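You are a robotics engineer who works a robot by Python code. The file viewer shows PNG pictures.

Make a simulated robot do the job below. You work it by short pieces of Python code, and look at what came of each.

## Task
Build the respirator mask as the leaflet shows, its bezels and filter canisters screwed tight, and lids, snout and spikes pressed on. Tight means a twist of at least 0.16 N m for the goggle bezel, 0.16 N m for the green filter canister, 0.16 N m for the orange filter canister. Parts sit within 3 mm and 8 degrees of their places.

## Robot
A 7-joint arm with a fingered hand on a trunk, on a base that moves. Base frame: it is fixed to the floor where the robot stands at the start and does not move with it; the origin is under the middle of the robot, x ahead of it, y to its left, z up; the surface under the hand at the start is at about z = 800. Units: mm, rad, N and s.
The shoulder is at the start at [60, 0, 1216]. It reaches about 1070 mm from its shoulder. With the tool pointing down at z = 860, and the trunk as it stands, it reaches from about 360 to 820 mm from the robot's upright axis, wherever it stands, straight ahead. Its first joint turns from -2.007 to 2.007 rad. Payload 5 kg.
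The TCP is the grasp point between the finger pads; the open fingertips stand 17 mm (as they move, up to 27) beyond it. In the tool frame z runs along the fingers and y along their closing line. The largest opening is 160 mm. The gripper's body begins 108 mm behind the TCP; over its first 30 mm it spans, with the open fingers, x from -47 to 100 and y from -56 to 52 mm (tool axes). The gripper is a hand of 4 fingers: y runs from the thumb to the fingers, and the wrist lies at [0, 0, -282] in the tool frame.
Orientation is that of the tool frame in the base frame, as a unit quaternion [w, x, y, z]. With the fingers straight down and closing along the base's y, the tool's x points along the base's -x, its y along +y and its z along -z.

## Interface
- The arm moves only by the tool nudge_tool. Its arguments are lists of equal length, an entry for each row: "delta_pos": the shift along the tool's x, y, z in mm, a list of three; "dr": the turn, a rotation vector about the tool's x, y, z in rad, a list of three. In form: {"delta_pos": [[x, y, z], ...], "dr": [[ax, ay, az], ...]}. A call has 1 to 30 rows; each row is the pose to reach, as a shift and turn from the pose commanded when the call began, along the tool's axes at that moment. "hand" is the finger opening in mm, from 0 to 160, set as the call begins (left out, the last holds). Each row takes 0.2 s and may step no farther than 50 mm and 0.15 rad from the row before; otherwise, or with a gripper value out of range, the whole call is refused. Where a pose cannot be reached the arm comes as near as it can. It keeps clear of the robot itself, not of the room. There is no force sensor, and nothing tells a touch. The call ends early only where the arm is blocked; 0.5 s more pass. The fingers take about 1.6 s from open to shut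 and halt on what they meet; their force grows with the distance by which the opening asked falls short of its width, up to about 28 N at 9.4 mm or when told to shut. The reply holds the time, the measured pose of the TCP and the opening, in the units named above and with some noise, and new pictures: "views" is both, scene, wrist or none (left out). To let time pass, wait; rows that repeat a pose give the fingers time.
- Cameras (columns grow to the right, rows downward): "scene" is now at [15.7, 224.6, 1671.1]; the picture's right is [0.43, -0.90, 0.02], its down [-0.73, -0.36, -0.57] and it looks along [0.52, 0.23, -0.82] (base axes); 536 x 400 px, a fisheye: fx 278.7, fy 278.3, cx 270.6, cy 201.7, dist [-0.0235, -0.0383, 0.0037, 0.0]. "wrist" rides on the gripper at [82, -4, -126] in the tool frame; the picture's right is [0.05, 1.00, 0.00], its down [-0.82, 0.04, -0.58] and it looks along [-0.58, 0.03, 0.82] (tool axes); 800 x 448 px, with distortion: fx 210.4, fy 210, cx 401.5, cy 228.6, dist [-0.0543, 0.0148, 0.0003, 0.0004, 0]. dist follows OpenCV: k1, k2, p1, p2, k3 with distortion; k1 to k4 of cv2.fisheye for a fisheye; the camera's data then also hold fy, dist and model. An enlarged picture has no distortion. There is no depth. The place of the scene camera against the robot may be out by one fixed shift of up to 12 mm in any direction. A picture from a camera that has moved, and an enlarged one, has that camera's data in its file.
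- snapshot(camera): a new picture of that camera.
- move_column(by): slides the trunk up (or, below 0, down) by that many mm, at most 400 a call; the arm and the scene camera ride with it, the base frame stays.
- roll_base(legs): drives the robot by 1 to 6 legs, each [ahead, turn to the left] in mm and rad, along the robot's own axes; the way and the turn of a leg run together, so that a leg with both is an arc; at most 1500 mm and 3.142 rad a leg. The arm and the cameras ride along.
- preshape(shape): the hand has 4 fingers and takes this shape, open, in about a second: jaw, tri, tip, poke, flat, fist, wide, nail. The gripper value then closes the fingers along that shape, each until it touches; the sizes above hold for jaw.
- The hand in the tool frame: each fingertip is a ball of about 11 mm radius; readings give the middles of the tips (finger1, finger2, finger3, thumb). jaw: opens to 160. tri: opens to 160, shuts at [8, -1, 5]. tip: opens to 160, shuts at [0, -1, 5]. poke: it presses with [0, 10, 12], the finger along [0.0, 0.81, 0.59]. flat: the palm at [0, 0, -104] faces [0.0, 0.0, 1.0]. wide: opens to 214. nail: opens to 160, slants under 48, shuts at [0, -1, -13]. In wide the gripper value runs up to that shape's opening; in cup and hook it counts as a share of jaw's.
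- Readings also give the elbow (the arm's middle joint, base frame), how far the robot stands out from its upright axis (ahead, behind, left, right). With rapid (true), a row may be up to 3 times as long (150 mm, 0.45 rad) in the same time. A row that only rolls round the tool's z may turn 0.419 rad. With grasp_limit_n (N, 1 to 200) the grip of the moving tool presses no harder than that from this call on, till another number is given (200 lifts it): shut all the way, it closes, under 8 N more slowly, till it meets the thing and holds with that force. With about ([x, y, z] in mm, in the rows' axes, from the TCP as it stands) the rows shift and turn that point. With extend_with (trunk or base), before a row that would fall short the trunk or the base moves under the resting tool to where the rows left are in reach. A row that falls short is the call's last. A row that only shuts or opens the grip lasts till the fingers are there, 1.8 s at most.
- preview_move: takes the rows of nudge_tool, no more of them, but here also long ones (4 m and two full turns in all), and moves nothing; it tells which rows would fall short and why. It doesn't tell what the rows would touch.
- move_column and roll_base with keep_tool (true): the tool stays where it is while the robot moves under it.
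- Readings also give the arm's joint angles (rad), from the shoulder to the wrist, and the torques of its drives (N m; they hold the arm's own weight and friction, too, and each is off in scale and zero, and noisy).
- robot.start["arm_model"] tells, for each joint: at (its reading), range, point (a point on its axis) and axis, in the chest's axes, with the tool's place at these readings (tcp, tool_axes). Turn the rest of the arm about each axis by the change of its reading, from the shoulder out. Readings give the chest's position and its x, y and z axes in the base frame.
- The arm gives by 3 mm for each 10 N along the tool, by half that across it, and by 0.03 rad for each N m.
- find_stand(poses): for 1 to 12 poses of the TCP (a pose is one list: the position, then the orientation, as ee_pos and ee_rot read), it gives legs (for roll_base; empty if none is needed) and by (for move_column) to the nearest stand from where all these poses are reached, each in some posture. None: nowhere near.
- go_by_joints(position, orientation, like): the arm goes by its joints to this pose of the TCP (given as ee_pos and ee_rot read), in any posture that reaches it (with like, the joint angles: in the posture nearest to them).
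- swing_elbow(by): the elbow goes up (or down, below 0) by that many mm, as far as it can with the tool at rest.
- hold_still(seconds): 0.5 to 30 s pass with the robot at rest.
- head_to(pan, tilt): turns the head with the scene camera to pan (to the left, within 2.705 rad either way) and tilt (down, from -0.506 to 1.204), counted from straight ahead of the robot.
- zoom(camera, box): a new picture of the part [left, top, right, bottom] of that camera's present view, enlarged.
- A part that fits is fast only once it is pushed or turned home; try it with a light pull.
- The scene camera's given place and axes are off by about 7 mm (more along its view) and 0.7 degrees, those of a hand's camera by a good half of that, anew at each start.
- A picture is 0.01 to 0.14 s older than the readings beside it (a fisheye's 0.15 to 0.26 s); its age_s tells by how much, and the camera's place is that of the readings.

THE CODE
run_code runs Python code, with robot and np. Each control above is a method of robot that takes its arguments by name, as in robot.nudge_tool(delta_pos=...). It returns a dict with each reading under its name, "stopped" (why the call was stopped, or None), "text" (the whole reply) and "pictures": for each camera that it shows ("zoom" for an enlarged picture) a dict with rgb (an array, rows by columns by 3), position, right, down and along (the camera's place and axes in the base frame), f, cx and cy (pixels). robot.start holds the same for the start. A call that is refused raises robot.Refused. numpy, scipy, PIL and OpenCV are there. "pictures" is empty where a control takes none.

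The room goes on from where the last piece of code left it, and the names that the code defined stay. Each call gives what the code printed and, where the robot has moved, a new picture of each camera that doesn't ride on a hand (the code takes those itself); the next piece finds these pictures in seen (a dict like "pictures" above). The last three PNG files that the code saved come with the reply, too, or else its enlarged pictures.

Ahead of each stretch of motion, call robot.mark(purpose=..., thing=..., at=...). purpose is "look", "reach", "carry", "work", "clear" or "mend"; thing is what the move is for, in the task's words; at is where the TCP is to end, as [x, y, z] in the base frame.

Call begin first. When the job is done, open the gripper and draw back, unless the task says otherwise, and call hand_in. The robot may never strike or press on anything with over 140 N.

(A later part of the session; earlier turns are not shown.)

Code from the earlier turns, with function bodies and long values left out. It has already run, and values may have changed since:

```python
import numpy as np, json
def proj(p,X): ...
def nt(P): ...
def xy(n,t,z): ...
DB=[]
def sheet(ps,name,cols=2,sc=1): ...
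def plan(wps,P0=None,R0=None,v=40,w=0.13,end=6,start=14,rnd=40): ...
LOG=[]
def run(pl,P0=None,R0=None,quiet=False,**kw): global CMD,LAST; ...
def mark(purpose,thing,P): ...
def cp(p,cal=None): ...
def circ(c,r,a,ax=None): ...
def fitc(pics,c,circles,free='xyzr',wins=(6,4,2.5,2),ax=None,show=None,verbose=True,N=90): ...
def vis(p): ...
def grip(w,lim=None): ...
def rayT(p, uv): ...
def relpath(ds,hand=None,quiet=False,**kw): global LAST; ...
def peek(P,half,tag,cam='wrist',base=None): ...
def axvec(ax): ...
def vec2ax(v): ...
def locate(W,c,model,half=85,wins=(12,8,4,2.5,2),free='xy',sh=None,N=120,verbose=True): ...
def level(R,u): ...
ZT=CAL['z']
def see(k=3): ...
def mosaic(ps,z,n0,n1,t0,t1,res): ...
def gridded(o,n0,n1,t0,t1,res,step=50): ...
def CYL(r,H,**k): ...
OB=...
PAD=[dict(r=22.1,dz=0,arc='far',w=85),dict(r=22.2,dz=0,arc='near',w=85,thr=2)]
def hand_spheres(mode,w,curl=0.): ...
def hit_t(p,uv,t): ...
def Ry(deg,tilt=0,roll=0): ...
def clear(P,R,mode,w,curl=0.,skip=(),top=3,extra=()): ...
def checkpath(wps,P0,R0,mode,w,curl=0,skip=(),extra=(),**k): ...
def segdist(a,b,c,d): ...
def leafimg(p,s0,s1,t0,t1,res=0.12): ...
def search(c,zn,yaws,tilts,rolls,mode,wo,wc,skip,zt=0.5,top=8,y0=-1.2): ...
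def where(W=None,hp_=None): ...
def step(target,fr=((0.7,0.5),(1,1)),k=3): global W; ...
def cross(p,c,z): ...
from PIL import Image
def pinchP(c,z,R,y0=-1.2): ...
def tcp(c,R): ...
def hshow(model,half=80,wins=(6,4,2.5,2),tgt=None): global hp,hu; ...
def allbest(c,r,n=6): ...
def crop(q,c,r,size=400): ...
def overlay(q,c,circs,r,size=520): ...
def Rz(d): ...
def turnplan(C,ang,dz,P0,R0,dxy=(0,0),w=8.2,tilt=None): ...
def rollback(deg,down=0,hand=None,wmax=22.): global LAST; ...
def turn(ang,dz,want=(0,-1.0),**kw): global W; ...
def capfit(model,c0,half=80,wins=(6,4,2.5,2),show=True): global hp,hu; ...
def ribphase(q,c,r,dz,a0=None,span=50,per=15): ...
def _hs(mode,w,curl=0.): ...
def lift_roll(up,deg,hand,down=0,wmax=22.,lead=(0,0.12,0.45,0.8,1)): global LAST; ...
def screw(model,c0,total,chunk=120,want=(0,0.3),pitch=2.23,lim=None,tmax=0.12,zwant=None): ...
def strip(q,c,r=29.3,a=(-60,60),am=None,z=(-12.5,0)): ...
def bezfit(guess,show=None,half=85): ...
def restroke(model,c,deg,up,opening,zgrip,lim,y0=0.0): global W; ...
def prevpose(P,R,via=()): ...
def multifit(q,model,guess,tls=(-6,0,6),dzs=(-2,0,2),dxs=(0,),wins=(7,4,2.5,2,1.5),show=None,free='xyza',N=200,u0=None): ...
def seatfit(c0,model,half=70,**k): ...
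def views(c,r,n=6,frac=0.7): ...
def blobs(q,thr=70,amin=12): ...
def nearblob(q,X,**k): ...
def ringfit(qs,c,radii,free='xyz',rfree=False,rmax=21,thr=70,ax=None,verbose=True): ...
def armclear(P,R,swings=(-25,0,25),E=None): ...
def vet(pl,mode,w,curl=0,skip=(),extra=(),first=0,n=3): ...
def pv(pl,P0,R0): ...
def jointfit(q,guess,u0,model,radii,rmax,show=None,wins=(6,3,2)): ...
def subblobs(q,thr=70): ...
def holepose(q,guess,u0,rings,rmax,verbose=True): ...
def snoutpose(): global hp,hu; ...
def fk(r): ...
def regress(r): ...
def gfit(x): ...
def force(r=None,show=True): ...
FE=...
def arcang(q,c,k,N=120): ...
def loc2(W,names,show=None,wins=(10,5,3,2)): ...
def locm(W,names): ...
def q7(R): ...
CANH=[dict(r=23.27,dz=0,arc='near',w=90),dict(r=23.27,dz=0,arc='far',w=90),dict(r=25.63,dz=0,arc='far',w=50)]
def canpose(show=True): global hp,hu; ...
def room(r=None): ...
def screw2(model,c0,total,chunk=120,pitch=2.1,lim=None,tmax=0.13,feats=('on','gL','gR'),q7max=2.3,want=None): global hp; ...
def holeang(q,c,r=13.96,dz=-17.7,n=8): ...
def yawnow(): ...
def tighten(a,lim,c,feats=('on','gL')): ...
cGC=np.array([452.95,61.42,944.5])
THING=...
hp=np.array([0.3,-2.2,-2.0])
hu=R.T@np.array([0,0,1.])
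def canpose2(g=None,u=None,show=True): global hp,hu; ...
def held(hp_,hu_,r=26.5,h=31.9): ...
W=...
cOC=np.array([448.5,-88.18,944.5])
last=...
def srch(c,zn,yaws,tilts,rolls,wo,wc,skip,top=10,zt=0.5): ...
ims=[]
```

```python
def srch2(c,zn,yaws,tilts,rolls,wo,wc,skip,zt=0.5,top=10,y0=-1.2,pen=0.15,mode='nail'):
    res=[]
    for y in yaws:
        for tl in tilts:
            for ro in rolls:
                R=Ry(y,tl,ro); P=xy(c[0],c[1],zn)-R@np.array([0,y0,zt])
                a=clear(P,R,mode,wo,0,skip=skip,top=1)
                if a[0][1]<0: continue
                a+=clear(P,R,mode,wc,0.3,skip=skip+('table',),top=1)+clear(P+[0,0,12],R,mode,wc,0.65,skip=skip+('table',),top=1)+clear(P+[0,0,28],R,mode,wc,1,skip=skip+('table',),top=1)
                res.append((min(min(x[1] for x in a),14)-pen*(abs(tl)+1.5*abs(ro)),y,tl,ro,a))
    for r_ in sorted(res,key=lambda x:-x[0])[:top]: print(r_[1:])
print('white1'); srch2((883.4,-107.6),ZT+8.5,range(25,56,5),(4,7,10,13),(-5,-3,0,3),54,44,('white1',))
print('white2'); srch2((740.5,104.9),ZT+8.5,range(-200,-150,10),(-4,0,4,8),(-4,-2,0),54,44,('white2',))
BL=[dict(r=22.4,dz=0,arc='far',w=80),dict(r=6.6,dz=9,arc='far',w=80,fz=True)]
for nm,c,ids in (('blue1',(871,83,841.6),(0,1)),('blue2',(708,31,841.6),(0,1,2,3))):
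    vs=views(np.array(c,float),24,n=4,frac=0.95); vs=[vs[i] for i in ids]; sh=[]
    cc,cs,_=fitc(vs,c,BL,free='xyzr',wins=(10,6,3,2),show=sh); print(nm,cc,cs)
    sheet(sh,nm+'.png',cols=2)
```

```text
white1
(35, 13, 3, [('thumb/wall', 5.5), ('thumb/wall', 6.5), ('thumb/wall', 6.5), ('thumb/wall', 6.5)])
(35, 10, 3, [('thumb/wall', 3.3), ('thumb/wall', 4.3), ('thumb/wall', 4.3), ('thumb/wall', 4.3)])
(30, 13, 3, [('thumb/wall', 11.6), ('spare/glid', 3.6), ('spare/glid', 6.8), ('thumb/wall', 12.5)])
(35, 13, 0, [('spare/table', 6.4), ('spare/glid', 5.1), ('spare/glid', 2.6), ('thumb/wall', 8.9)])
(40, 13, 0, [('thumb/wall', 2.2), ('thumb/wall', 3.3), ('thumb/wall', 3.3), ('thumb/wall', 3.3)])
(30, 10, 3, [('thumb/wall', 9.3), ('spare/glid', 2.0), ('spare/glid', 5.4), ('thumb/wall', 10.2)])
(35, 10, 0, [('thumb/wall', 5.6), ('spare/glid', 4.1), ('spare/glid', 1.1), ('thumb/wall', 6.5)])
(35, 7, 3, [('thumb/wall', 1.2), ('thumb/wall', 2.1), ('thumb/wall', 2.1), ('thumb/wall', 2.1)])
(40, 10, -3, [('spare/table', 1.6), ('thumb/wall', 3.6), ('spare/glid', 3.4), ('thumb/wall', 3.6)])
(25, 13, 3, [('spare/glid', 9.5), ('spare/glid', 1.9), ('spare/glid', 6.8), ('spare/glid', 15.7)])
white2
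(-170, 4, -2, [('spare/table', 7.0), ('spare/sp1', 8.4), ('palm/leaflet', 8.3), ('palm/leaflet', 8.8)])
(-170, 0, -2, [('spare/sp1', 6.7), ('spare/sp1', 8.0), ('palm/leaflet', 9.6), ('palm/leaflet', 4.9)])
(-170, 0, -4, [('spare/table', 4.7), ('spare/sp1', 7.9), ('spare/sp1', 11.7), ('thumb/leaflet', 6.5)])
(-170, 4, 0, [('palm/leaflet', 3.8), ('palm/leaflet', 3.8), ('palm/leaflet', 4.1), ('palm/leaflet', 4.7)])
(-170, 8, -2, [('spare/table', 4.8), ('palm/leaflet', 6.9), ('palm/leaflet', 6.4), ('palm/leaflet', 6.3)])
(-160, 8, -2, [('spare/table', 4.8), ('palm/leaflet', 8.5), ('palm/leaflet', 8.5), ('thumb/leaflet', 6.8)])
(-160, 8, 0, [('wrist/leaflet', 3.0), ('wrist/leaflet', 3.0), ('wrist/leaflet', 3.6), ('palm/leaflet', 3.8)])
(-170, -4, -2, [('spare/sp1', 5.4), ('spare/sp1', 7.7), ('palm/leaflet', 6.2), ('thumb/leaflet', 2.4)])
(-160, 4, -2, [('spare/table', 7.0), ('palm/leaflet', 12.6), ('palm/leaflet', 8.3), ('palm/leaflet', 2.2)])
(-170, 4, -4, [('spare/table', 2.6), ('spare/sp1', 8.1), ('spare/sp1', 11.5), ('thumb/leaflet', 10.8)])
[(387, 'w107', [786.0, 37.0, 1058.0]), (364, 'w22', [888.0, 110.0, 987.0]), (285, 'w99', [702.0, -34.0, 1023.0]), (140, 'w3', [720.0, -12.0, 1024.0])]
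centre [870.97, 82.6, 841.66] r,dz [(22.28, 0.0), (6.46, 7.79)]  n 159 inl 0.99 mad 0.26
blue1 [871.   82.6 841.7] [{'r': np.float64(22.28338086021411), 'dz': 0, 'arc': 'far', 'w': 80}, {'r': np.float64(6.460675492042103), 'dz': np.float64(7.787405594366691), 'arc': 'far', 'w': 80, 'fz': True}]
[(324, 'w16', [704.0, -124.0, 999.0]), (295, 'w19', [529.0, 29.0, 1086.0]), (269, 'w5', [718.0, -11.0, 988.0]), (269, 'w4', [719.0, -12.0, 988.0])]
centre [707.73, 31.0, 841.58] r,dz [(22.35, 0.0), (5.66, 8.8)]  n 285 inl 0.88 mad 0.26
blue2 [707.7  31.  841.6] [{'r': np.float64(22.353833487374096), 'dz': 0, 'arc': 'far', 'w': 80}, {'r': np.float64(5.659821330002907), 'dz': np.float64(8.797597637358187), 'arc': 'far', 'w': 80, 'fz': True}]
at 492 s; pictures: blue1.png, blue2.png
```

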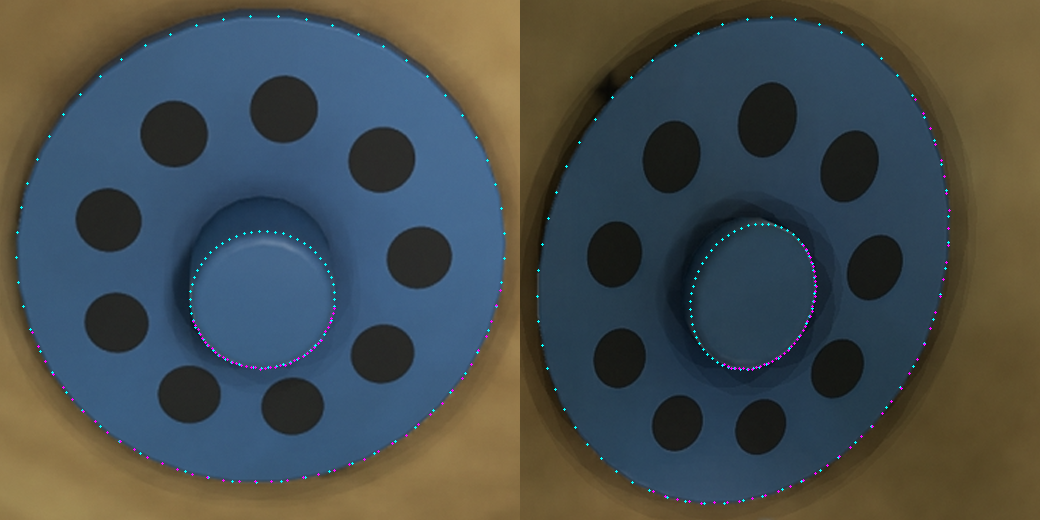

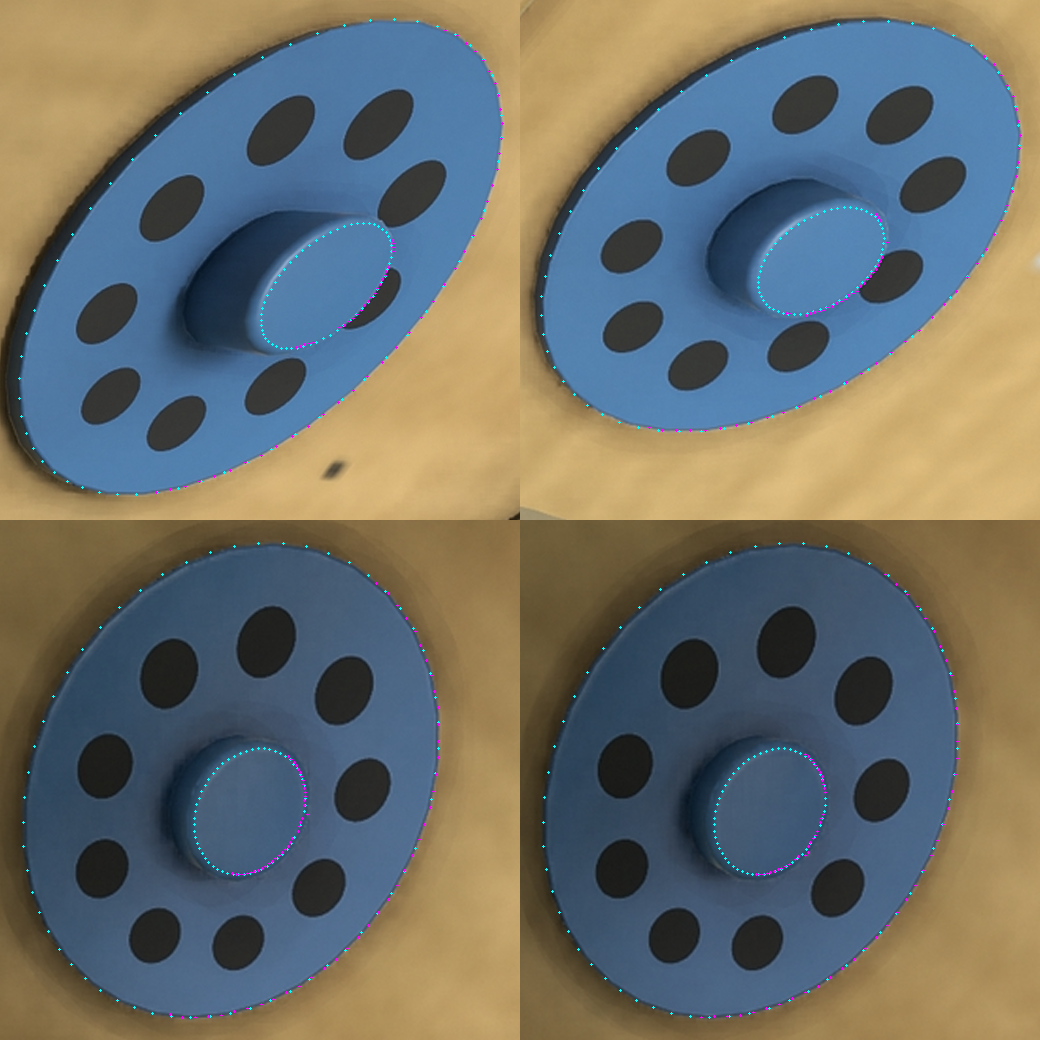

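```python
cB1=np.array([870.97,82.6,841.6]); cB2=np.array([707.73,31.0,841.6])
for k,c_ in (('blue1',cB1),('blue2',cB2)): OB[k]=[c_[0],c_[1],22.4,841.6]; OB[k+'h']=[c_[0],c_[1],6.6,850.5]
cW2=np.array([740.5,104.9,ZT+13]); cW1=np.array([883.4,-107.6,ZT+13])
P0,R0=vis(W); sh_=R0@np.array([hp[0]*0.4,-0.3,0])
pl=plan([(P0+sh_+[0,0,42],R0),(xy(560,-50,1005),Ry(-205))],P0,R0,v=36,w=0.14,start=8,end=10,rnd=20); pl=[(P0,R0)]+pl
a=vet(pl,'jaw',58,skip=('ocan',))
Rg=Ry(-168,3,-2.5); Pg=xy(cW2[0],cW2[1],ZT+8.5)-Rg@np.array([0,-1.2,0.5])
pl2=plan([(xy(690,30,975),Ry(-178)),(Pg+xy(0,-22,50),Rg),(Pg+xy(0,-4,26),Rg)],*pl[-1],v=36,start=12,end=6)
b=vet(pl2,'nail',54,n=4); b2=vet(pl2[:5],'nail',120,n=2); print(clear(*pl[-1],'nail',160))
if min(a,b,b2)>5:
    mark('clear',THING,pl[-1][0]); r=run(pl,P0,R0,hand=58.,grasp_limit_n=200)
    if not r['stopped']:
        THING='white filter pad'; mark('reach',THING,Pg)
        LAST=robot.preshape(shape='nail'); LOG.append(LAST)
        run(pl2,*pl[-1],hand=54.); W=see(); sh=[]
        c2=locate(W,cW2,PAD,half=85,sh=sh); sheet(sh+[W['rgb']],'a.png')
```

```text
11 rows [(('thumb/gR', 10.8), 0), (('thumb/gR', 13.1), 1), (('thumbnail/gR', 16.1), 2)] arm/leaflet 304.0
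12 rows [(('thumb/leaflet', 2.1), 8), (('thumb/leaflet', 6.6), 7), (('thumb/leaflet', 7.1), 9), (('thumb/leaflet', 8.2), 10)] arm/leaflet 35.1
5 rows [(('finger/gR', 41.4), 1), (('finger/gR', 44.1), 2)] arm/leaflet 188.3
[('thumb/gL', 51.1), ('thumb/gLx', 56.9), ('thumbnail/gL', 58.8)]
at 492 s; pictures: none, as the robot has not moved
```

```python
for a_,b_ in (((0,-40,48),(0,-8,22)),((5,-35,45),(0,-6,20)),((0,-45,45),(0,-10,22))):
    pl2=plan([(xy(690,15,965),Ry(-178)),(Pg+xy(*a_),Rg),(Pg+xy(*b_),Rg)],*pl[-1],v=36,start=12,end=6,rnd=25)
    b=vet(pl2,'nail',54,n=4)
    if b>7: break
if b>7:
    mark('clear',THING,pl[-1][0]); r=run(pl,P0,R0,hand=58.,grasp_limit_n=200)
    if not r['stopped']:
        THING='white filter pad'; mark('reach',THING,Pg)
        LAST=robot.preshape(shape='nail'); LOG.append(LAST)
        run(pl2,*pl[-1],hand=54.); W=see(); sh=[]
        c2=locate(W,cW2,PAD,half=85,sh=sh); sheet(sh+[W['rgb']],'a.png')
```

```text
12 rows [(('thumb/leaflet', 11.8), 9), (('thumbnail/white2', 12.3), 11), (('thumb/leaflet', 12.4), 10), (('thumb/leaflet', 12.9), 8)] arm/leaflet 36.1
t 495.1 ntz [ 558.2  -49.6 1005.1] yaw 154.3 zax [   -1.    -2. -1000.] grip 59.1 tips [[29.2, 39.6, 6.3], [0.3, 40.4, 5.4], [-29.7, 40.3, 6.6], [0.1, -42.2, 4.4]] 
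   q [1.51, 1.134, 1.171, 2.084, -1.676, 1.213, 2.08] tau [-0.76, -23.76, 12.39, -2.35, -0.21, -0.1, -0.03] trunk [-942.0, 48.0] stopped None
t 498.9 ntz [743.1  91.5 869.8] yaw -169.1 zax [ -53.   28. -998.] grip 53.9 tips [[30.1, 123.6, -15.1], [-0.6, 37.4, -8.1], [-30.2, 124.2, -14.6], [-0.7, -38.5, -8.9]] 
   q [0.852, 1.461, 1.014, 1.525, -1.696, 1.243, 1.574] tau [-1.15, -31.74, 13.58, -1.41, -0.13, -0.01, -0.02] trunk [-942.0, 48.0] stopped None
loc 12 specks, good 12 shift [-1.7  0.1 -1. ] [-1.6  0.8  0.3] sd [0.1, 0.06, 0.07]
vis ntz [744.2  91.3 869.2] yaw -169.0 zax [ -55.   29. -998.]
centre [740.67, 104.94, 851.58] r,dz [(22.1, 0.0), (22.2, 0.0)]  n 99 inl 0.89 mad 0.38
at 499 s; pictures: scene, a.png
```

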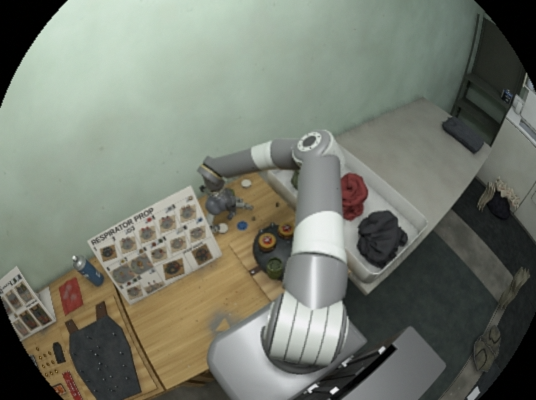

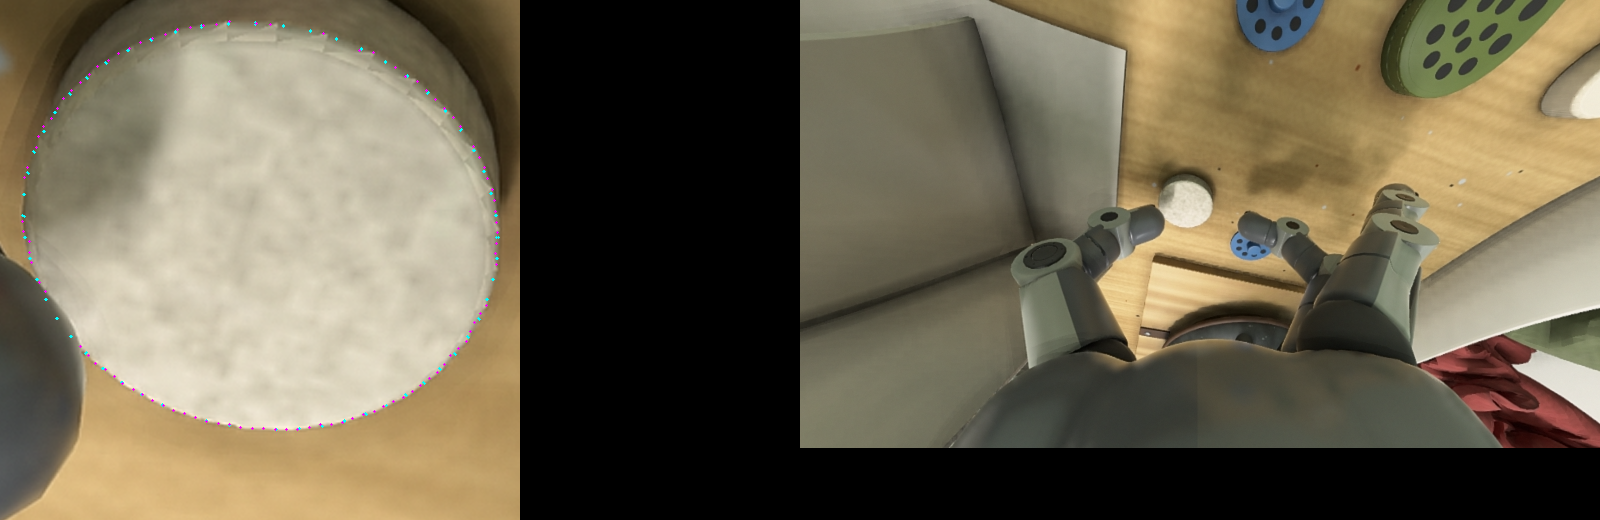

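```python
cW2=np.array([740.62,104.93,ZT+13]); Pg=xy(cW2[0],cW2[1],ZT+8.3)-Rg@np.array([0,-1.2,0.5])
P0,R0=vis(W); pl=plan([(Pg+xy(0,-0.5,15),Rg),(Pg,Rg)],P0,R0,v=10,start=7,end=2.5,rnd=6)
if vet(pl,'nail',54,n=4)>1:
    run(pl,P0,R0); W=see(); P,R=vis(W); c,q=capfit(PAD,cW2,half=110); force(); print('TCP over table',P[2]-ZT)
```

```text
5 rows [(('thumb/white2', 4.3), 4), (('thumb/white2', 5.2), 3), (('thumb/white2', 7.3), 2), (('thumbnail/white2', 9.5), 0)] arm/leaflet 19.8
t 500.2 ntz [738.7 104.7 848.1] yaw -168.0 zax [ -63.   30. -998.] grip 53.3 tips [[30.1, 125.3, -14.7], [0.0, 36.6, -7.3], [-30.4, 125.5, -15.1], [-0.7, -38.5, -8.9]] 
   q [0.827, 1.491, 0.99, 1.517, -1.703, 1.215, 1.587] tau [-0.85, -31.04, 13.25, -0.97, -0.13, -0.03, -0.11] trunk [-937.0, 53.0] stopped None
loc 10 specks, good 10 shift [-1.3 -0.2  0.6] [ 0.2  2.4 -0.1] sd [0.09, 0.06, 0.09]
vis ntz [739.7 104.2 847.8] yaw -168.0 zax [ -63.   33. -997.]
centre [740.86, 105.03, 851.77] r,dz [(22.1, 0.0), (22.2, 0.0)]  n 139 inl 0.86 mad 0.23
  in tool [1.06, -0.8, -3.97]
   force on world [-0.1, -0.6, 2.1] twist -0.08
TCP over table 9.249544227954289
at 500 s; pictures: scene, a.png
```

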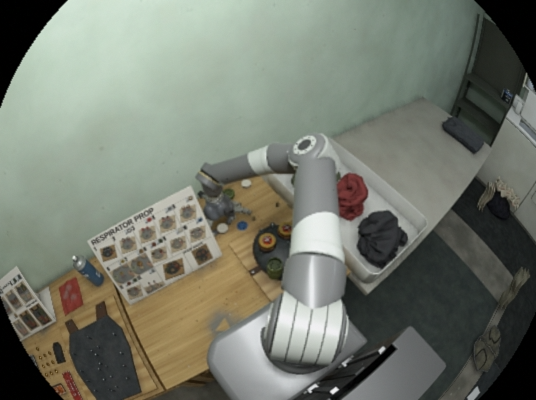

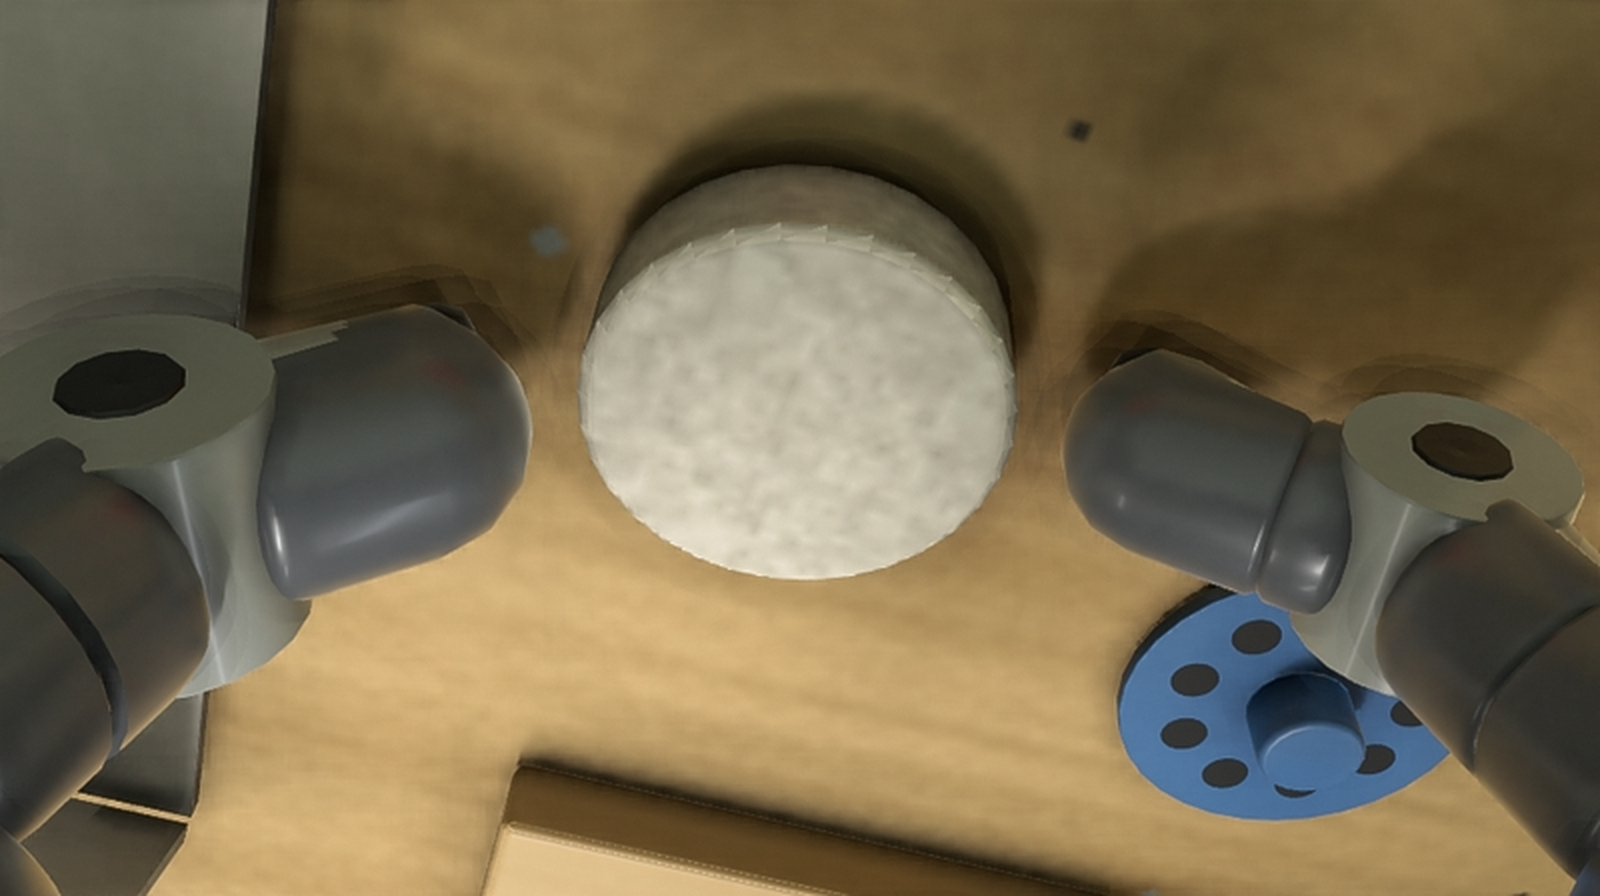

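```python
grip(0,5); mark('carry',THING,xy(cOC[0],cOC[1],950))
relpath([(0,0,0),(0,0,3),(0,-1,9),(0,-4,17),(0,-10,25),(0,-20,34)]); W=see(); OB.pop('white2',None)
P,R=vis(W); q=cp(peek(P+R@np.array([0,-1,0.]),100,W['tag'],base=W)); sh=[]
hp,hu=multifit(q,PAD,hp,tls=(-3,0,3),dzs=(-2,0,2),u0=hu,show=sh); force()
sheet([q['rgb']]+sh,'a.png',sc=1.2)
```

```text
t 501.9 ntz [740.  104.4 849. ] yaw -168.0 zax [ -63.   30. -998.] grip 33.1 tips [[29.8, 117.8, -8.1], [-0.2, 25.4, -12.3], [-30.0, 117.1, -8.7], [-0.5, -32.7, -14.1]] 
   q [0.829, 1.491, 0.991, 1.517, -1.703, 1.216, 1.587] tau [-1.35, -31.08, 12.51, -0.82, -0.17, 0.11, -0.04] trunk [-937.0, 53.0] stopped None
t 503.6 ntz [739.8  85.6 881.3] yaw -168.1 zax [ -63.   32. -998.] grip 32.6 tips [[29.9, 100.0, 2.2], [-0.2, 25.4, -12.3], [-29.9, 100.6, 1.4], [-0.5, -32.7, -14.1]] 
   q [0.873, 1.426, 1.019, 1.546, -1.665, 1.257, 1.531] tau [-1.47, -31.94, 13.3, -2.02, -0.02, 0.18, -0.12] trunk [-937.0, 53.0] stopped None
loc 15 specks, good 15 shift [-1.3  0.1 -0.3] [-0.3 -0.6  0.2] sd [0.08, 0.06, 0.07]
vis ntz [740.1  84.4 881.7] yaw -168.0 zax [ -62.   34. -998.]
centre [740.02, 87.07, 883.02] r,dz [(22.1, 0.0), (22.2, 0.0)] tilt deg [ 0.1 -1.9] n 129 inl 0.94 mad 0.19
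[120, 120, 120, 119, 119, 119, 116, 94, 53] in tool [0.38, -2.73, -1.22] [-0.059, -0.013, -0.998]
   force on world [-0.7, -0.7, 3.1] twist -0.07
at 504 s; pictures: scene, a.png
```

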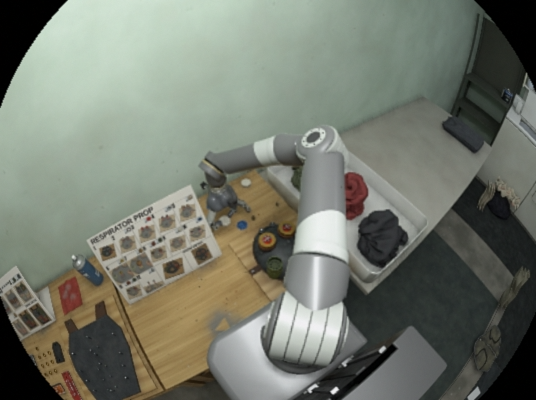

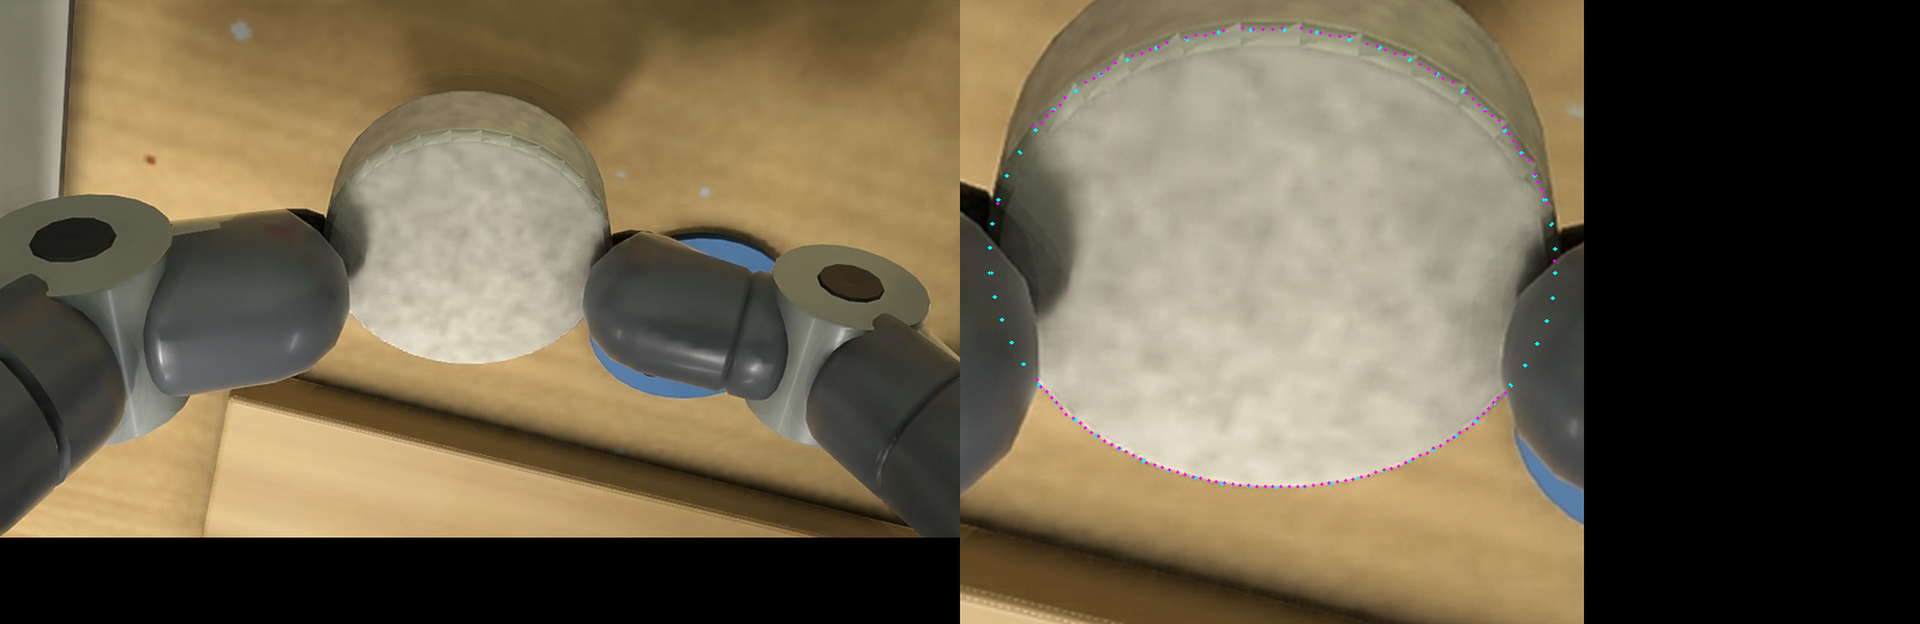

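```python
def padpose(show=True,model=None,half=90):
    global hp,hu
    P,R=vis(W); q=cp(peek(P+R@(hp+[0,0,3]),half,W['tag'],base=W)); sh=[]
    hp,hu=multifit(q,model or PAD,hp,tls=(-2,0,2),dzs=(-1,0,1),u0=hu,show=sh,wins=(5,3,2,1.5))
    if show: sheet([q['rgb']]+sh,'a.png',sc=1.2)
    return nt(P+R@(hp-12*hu))
P0,R0=vis(W)
Rt=level(Ry(-205),hu); Pt=tcp((cOC[0],cOC[1],964.5),Rt)
wps=[(xy(715,25,930),Ry(-172,3,-1)),(xy(630,-60,990),level(Ry(-188),hu)),(Pt+xy(30,0,24),Rt),(Pt,Rt)]
pl=plan(wps,P0,R0,v=28,w=0.1,start=7,end=5,rnd=30)
if vet(pl,'nail',40,curl=1,extra=held(hp,hu,22.2,13),n=4)>5 and pv(pl,P0,R0):
    run(pl,P0,R0); W=see(); loc2(W,('gL','gR','gc'),wins=(16,10,5,3,2)); b=padpose(); print('bottom',b,'off',b-cOC); force()
```

```text
19 rows [(('held/ocan', 7.0), 18), (('spare/sp1', 9.4), 0), (('held/ocan', 9.9), 17), (('thumb/leaflet', 12.0), 1)] arm/leaflet 58.2
every row is in reach
t 507.7 ntz [445.1 -89.2 965.1] yaw 154.9 zax [ -49.   35. -998.] grip 32.6 tips [[29.9, 100.0, 2.2], [-0.2, 25.4, -12.3], [-29.9, 100.6, 1.4], [-0.5, -32.7, -14.1]] 
   q [1.737, 1.098, 1.07, 2.201, -1.665, 1.114, 1.93] tau [-1.36, -23.63, 11.55, -1.4, -0.11, 0.1, -0.03] trunk [-933.0, 57.0] stopped None
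loc 24 specks, good 24 shift [-1.4 -0.   1.2] [-0.  -0.5  0.9] sd [0.11, 0.07, 0.08]
vis ntz [445.9 -88.5 964.4] yaw 155.1 zax [ -50.   38. -998.]
loc2 [('gL', 56), ('gL', 46), ('gR', 49), ('gR', 46), ('gc', 33), ('gc', 18), ('gc', 2)] inl 0.88 shift [-0.   0.1 -0.1] [-0.2 -0.8  0.2]
vis ntz [446.  -88.5 964.2] yaw 155.1 zax [ -49.   37. -998.]
centre [449.13, -86.99, 967.36] r,dz [(22.1, 0.0), (22.2, 0.0)] tilt deg [-0.5  0.4] n 141 inl 0.92 mad 0.21
[123, 123, 123, 123, 123, 123, 123, 123, 108] in tool [2.02, -2.71, -3.22] [-0.071, -0.016, -0.997]
bottom [449.2 -87.1 955.4] off [ 0.7  1.1 10.9]
   force on world [-0.3, -0.4, 2.4] twist 0.00
at 508 s; pictures: scene, a.png
```

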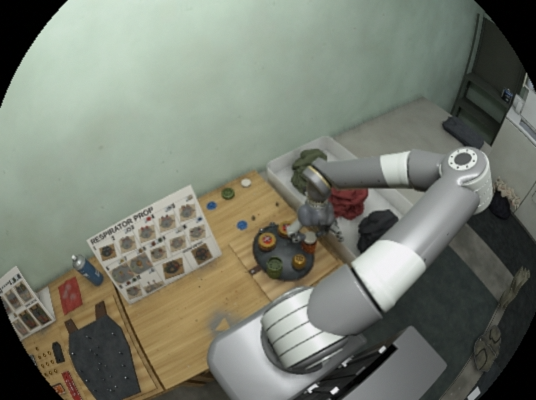

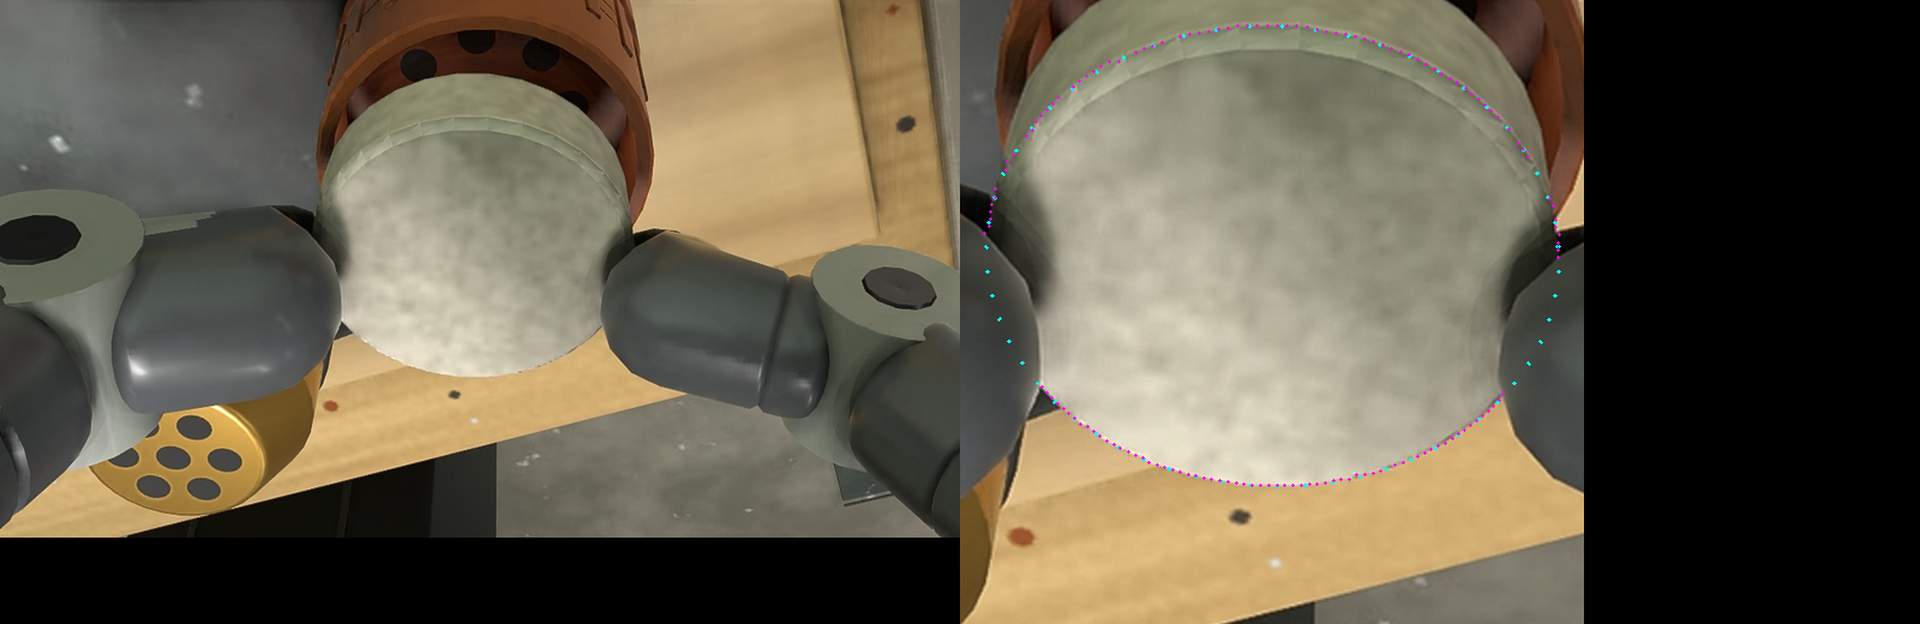

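```python
vs=[]
for p in DB:
    if p.get('cam')=='wrist':
        q=cp(p)
        for c_ in (cW2,cW1):
            if (xy(*c_)-q['position'])@q['along']>0:
                U=proj(q,circ(xy(*c_),24,np.linspace(0,6.28,16),np.zeros(2))); H,Wd=q['rgb'].shape[:2]
                if ((U>2).all(1)&(U[:,0]<Wd-2)&(U[:,1]<H-2)).all() and np.ptp(U,axis=0).max()>230: vs.append((q,c_))
print([(q['tag'],c_[0],nt(q['position']).round().tolist()) for q,c_ in vs])
PAD2=[dict(r=22.2,dz=0,arc='far',w=85),dict(r=22.2,dz=0,arc='near',w=85,thr=2),dict(r=20.9,dz=1.2,arc='near',w=70,thr=1.5),dict(r=22.2,dz=-12,arc='near',w=60)]
ims=[overlay(q,c_,[(k['r'],c_[2]+k['dz']) for k in PAD2[1:]],27) for q,c_ in vs[-6:]]
P,R=vis(W); qh=cp(peek(P+R@(hp+[0,0,4]),67,W['tag'],base=W))
sheet(ims,'a.png',cols=3); Image.fromarray(qh['rgb']).resize((1600,896),Image.LANCZOS).save('b.png')
```

```text
[('w16', np.float64(740.62), [704.0, -124.0, 999.0]), ('w16', np.float64(883.4), [704.0, -124.0, 999.0]), ('w21', np.float64(740.62), [526.0, 27.0, 1068.0]), ('w99', np.float64(883.4), [702.0, -34.0, 1023.0])]
at 508 s; pictures: a.png, b.png
```

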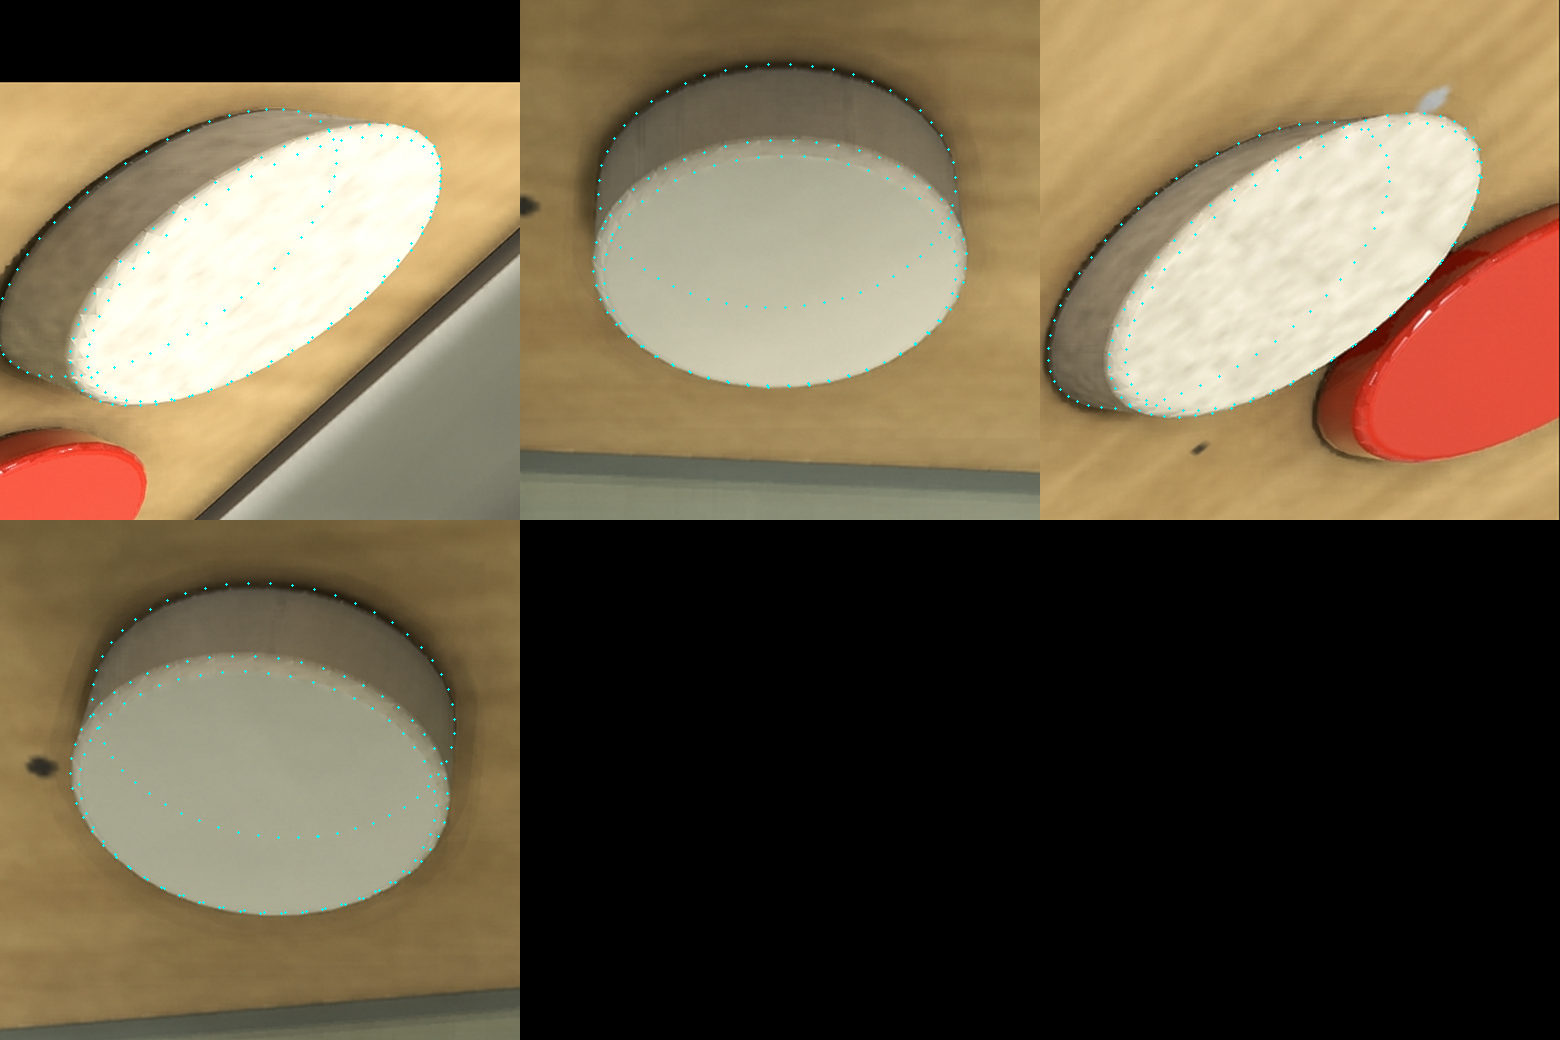

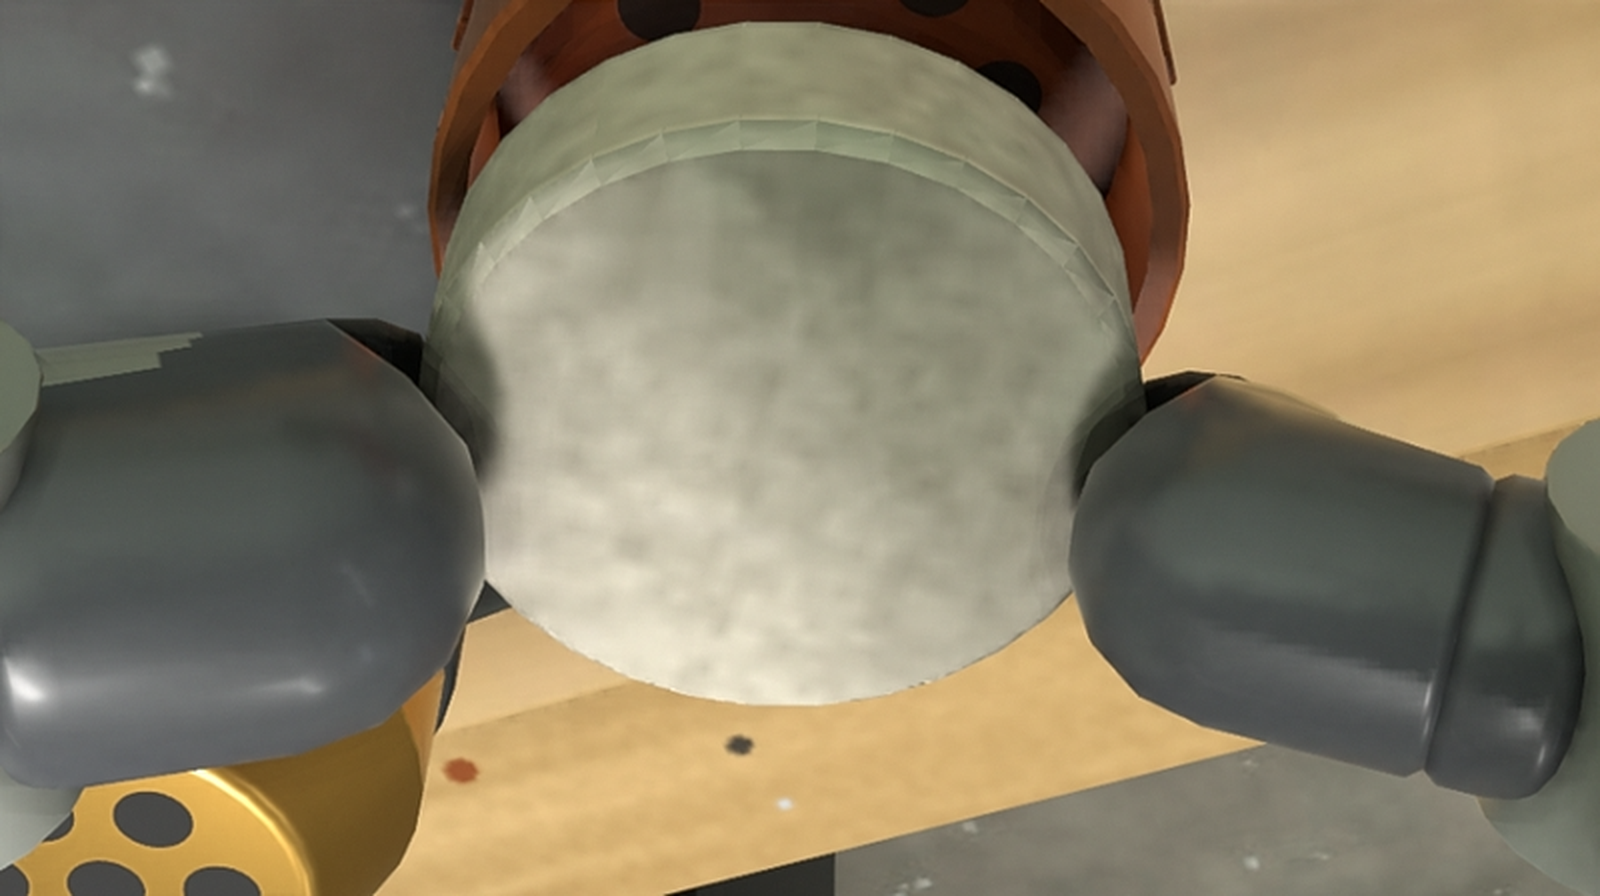

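```python
M=[dict(r=22.2,dz=0,arc='far',w=95),dict(r=22.2,dz=-0.2,arc='near',w=70,thr=2,fz=True,fr=False),dict(r=22.2,dz=-11.8,arc='near',w=70,fz=True,fr=False)]
print(fitc([vs[0][0],vs[2][0]],cW2,M,free='xyzr',wins=(5,3,2),N=200)[0]); print(fitc([vs[1][0],vs[3][0]],cW1,M,free='xyzr',wins=(5,3,2),N=200)[0])
P,R=vis(W); qh=cp(peek(P+R@(hp+[0,0,5]),72,W['tag'],base=W))
for g in ([0.4,-2.7,-1.2],[2,-2.7,-3.2],[1.2,-2.7,-2.2]):
    sh=[]
    M=[dict(r=22.15,dz=0,arc='far',w=55),dict(r=22.15,dz=0,arc='near',w=92,thr=2),dict(r=22.15,dz=-11.6,arc='near',w=75,fz=True),dict(r=21,dz=1.2,arc='near',w=65,thr=1.5,fr=True)]
    c,cs,ax=fitc([qh],nt(P+R@np.array(g)),M,free='xyza',ax=vec2ax(R@hu),wins=(6,4,2.5,2,1.5),N=300,show=sh); print(R.T@(xy(*c)-P))
sheet(sh,'a.png',cols=1,sc=2)
```

```text
centre [740.54, 104.96, 852.01] r,dz [(21.83, 0.0), (22.2, -0.81), (22.2, -12.36)]  n 439 inl 0.74 mad 0.46
[740.5 105.  852. ]
centre [883.75, -107.64, 851.68] r,dz [(22.01, 0.0), (22.2, -0.86), (22.2, -11.63)]  n 518 inl 0.85 mad 0.35
[ 883.8 -107.6  851.7]
centre [449.1, -87.03, 967.28] r,dz [(22.15, 0.0), (22.15, 0.0), (22.15, -11.55), (20.98, 1.2)] tilt deg [-0.5  0.2] n 420 inl 0.97 mad 0.19
[ 2.  -2.7 -3.1]
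centre [449.1, -87.03, 967.28] r,dz [(22.15, 0.0), (22.15, 0.0), (22.15, -11.55), (20.98, 1.2)] tilt deg [-0.5  0.2] n 420 inl 0.97 mad 0.19
[ 2.  -2.7 -3.1]
centre [449.1, -87.03, 967.28] r,dz [(22.15, 0.0), (22.15, 0.0), (22.15, -11.55), (20.98, 1.2)] tilt deg [-0.5  0.2] n 420 inl 0.97 mad 0.19
[ 2.  -2.7 -3.1]
at 508 s; pictures: a.png
```

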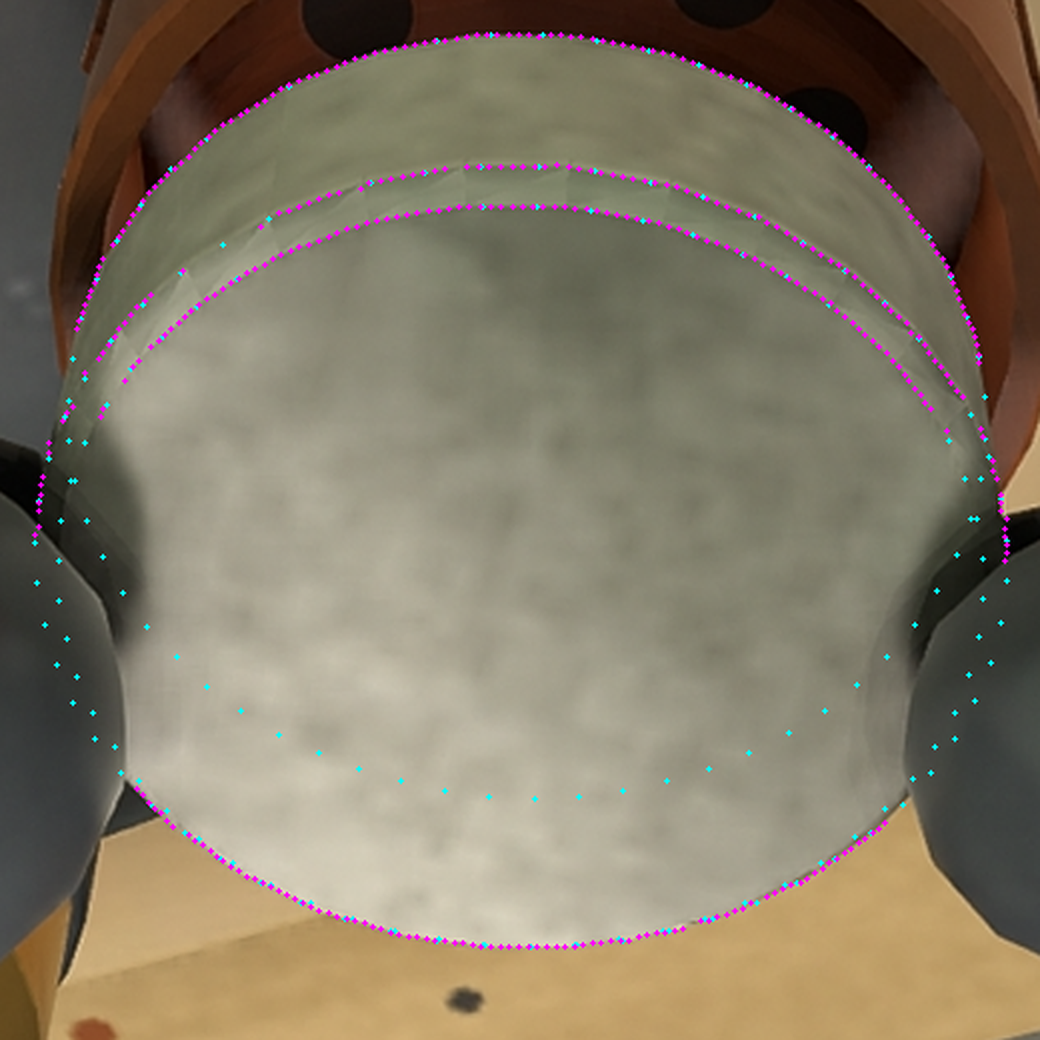

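```python
PADH=[dict(r=22.15,dz=0,arc='far',w=55),dict(r=22.15,dz=0,arc='near',w=92,thr=2),dict(r=22.15,dz=-11.55,arc='near',w=75),dict(r=20.98,dz=1.2,arc='near',w=65,thr=1.5)]
hp=np.array([1.9,-2.7,-3.0]); hu=R.T@axvec(ax)
def padpose(show=True,model=None,half=75):
    global hp,hu
    P,R=vis(W); q=cp(peek(P+R@(hp+[0,0,5]),half,W['tag'],base=W)); sh=[]
    c,cs,ax=fitc([q],nt(P+R@hp),model or PADH,free='xyza',ax=vec2ax(R@hu),wins=(6,4,2.5,2,1.5),N=300,show=sh)
    hp=R.T@(xy(*c)-P); hu=R.T@axvec(ax); print('  tool',hp.round(2).tolist(),hu.round(3).tolist())
    if show: sheet([q['rgb']]+sh,'a.png',sc=1.2)
    return nt(P+R@(hp-12.7*hu))
off=step((cOC[0],cOC[1],959.4),fr=((0.5,0.5),(0.7,0.85),(0.7,1))); loc2(W,('gL','gR'),wins=(10,5,3,2)); b=padpose(); print('off',b-cOC); F,tw=force()
```

```text
t 508.7 ntz [445.3 -87.4 956.5] yaw 154.5 zax [ -52.   39. -998.] grip 32.6 tips [[29.9, 100.0, 2.2], [-0.2, 25.4, -12.3], [-29.9, 100.6, 1.4], [-0.5, -32.7, -14.1]] 
   q [1.726, 1.11, 1.051, 2.196, -1.679, 1.101, 1.951] tau [-1.27, -23.26, 11.32, -1.31, -0.19, 0.05, -0.01] trunk [-933.0, 57.0] stopped None
loc 5 specks, good 5 shift [-0.2  0.9  0.7] [1.8 0.  1. ] sd [0.19, 0.3, 0.22]
vis ntz [445.9 -88.9 956.1] yaw 154.6 zax [ -50.   38. -998.]
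   held point [448.88, -87.34, 958.97] off [0.38, 0.84, -0.43]
loc2 [('gL', 56), ('gL', 46), ('gR', 51), ('gR', 46)] inl 0.93 shift [ 0.1 -0.   0. ] [ 0.  -0.1 -0.2]
vis ntz [446.  -88.8 956.1] yaw 154.6 zax [ -50.   38. -998.]
centre [449.04, -87.4, 959.05] r,dz [(22.15, 0.0), (22.15, 0.0), (22.15, -11.55), (20.98, 1.2)] tilt deg [-0.5  0.2] n 408 inl 0.97 mad 0.20
  tool [1.98, -2.67, -3.08] [-0.071, -0.012, -0.997]
off [0.7 0.7 1.9]
   force on world [-0.1, -0.6, 1.2] twist 0.02
at 509 s; pictures: scene, a.png
```

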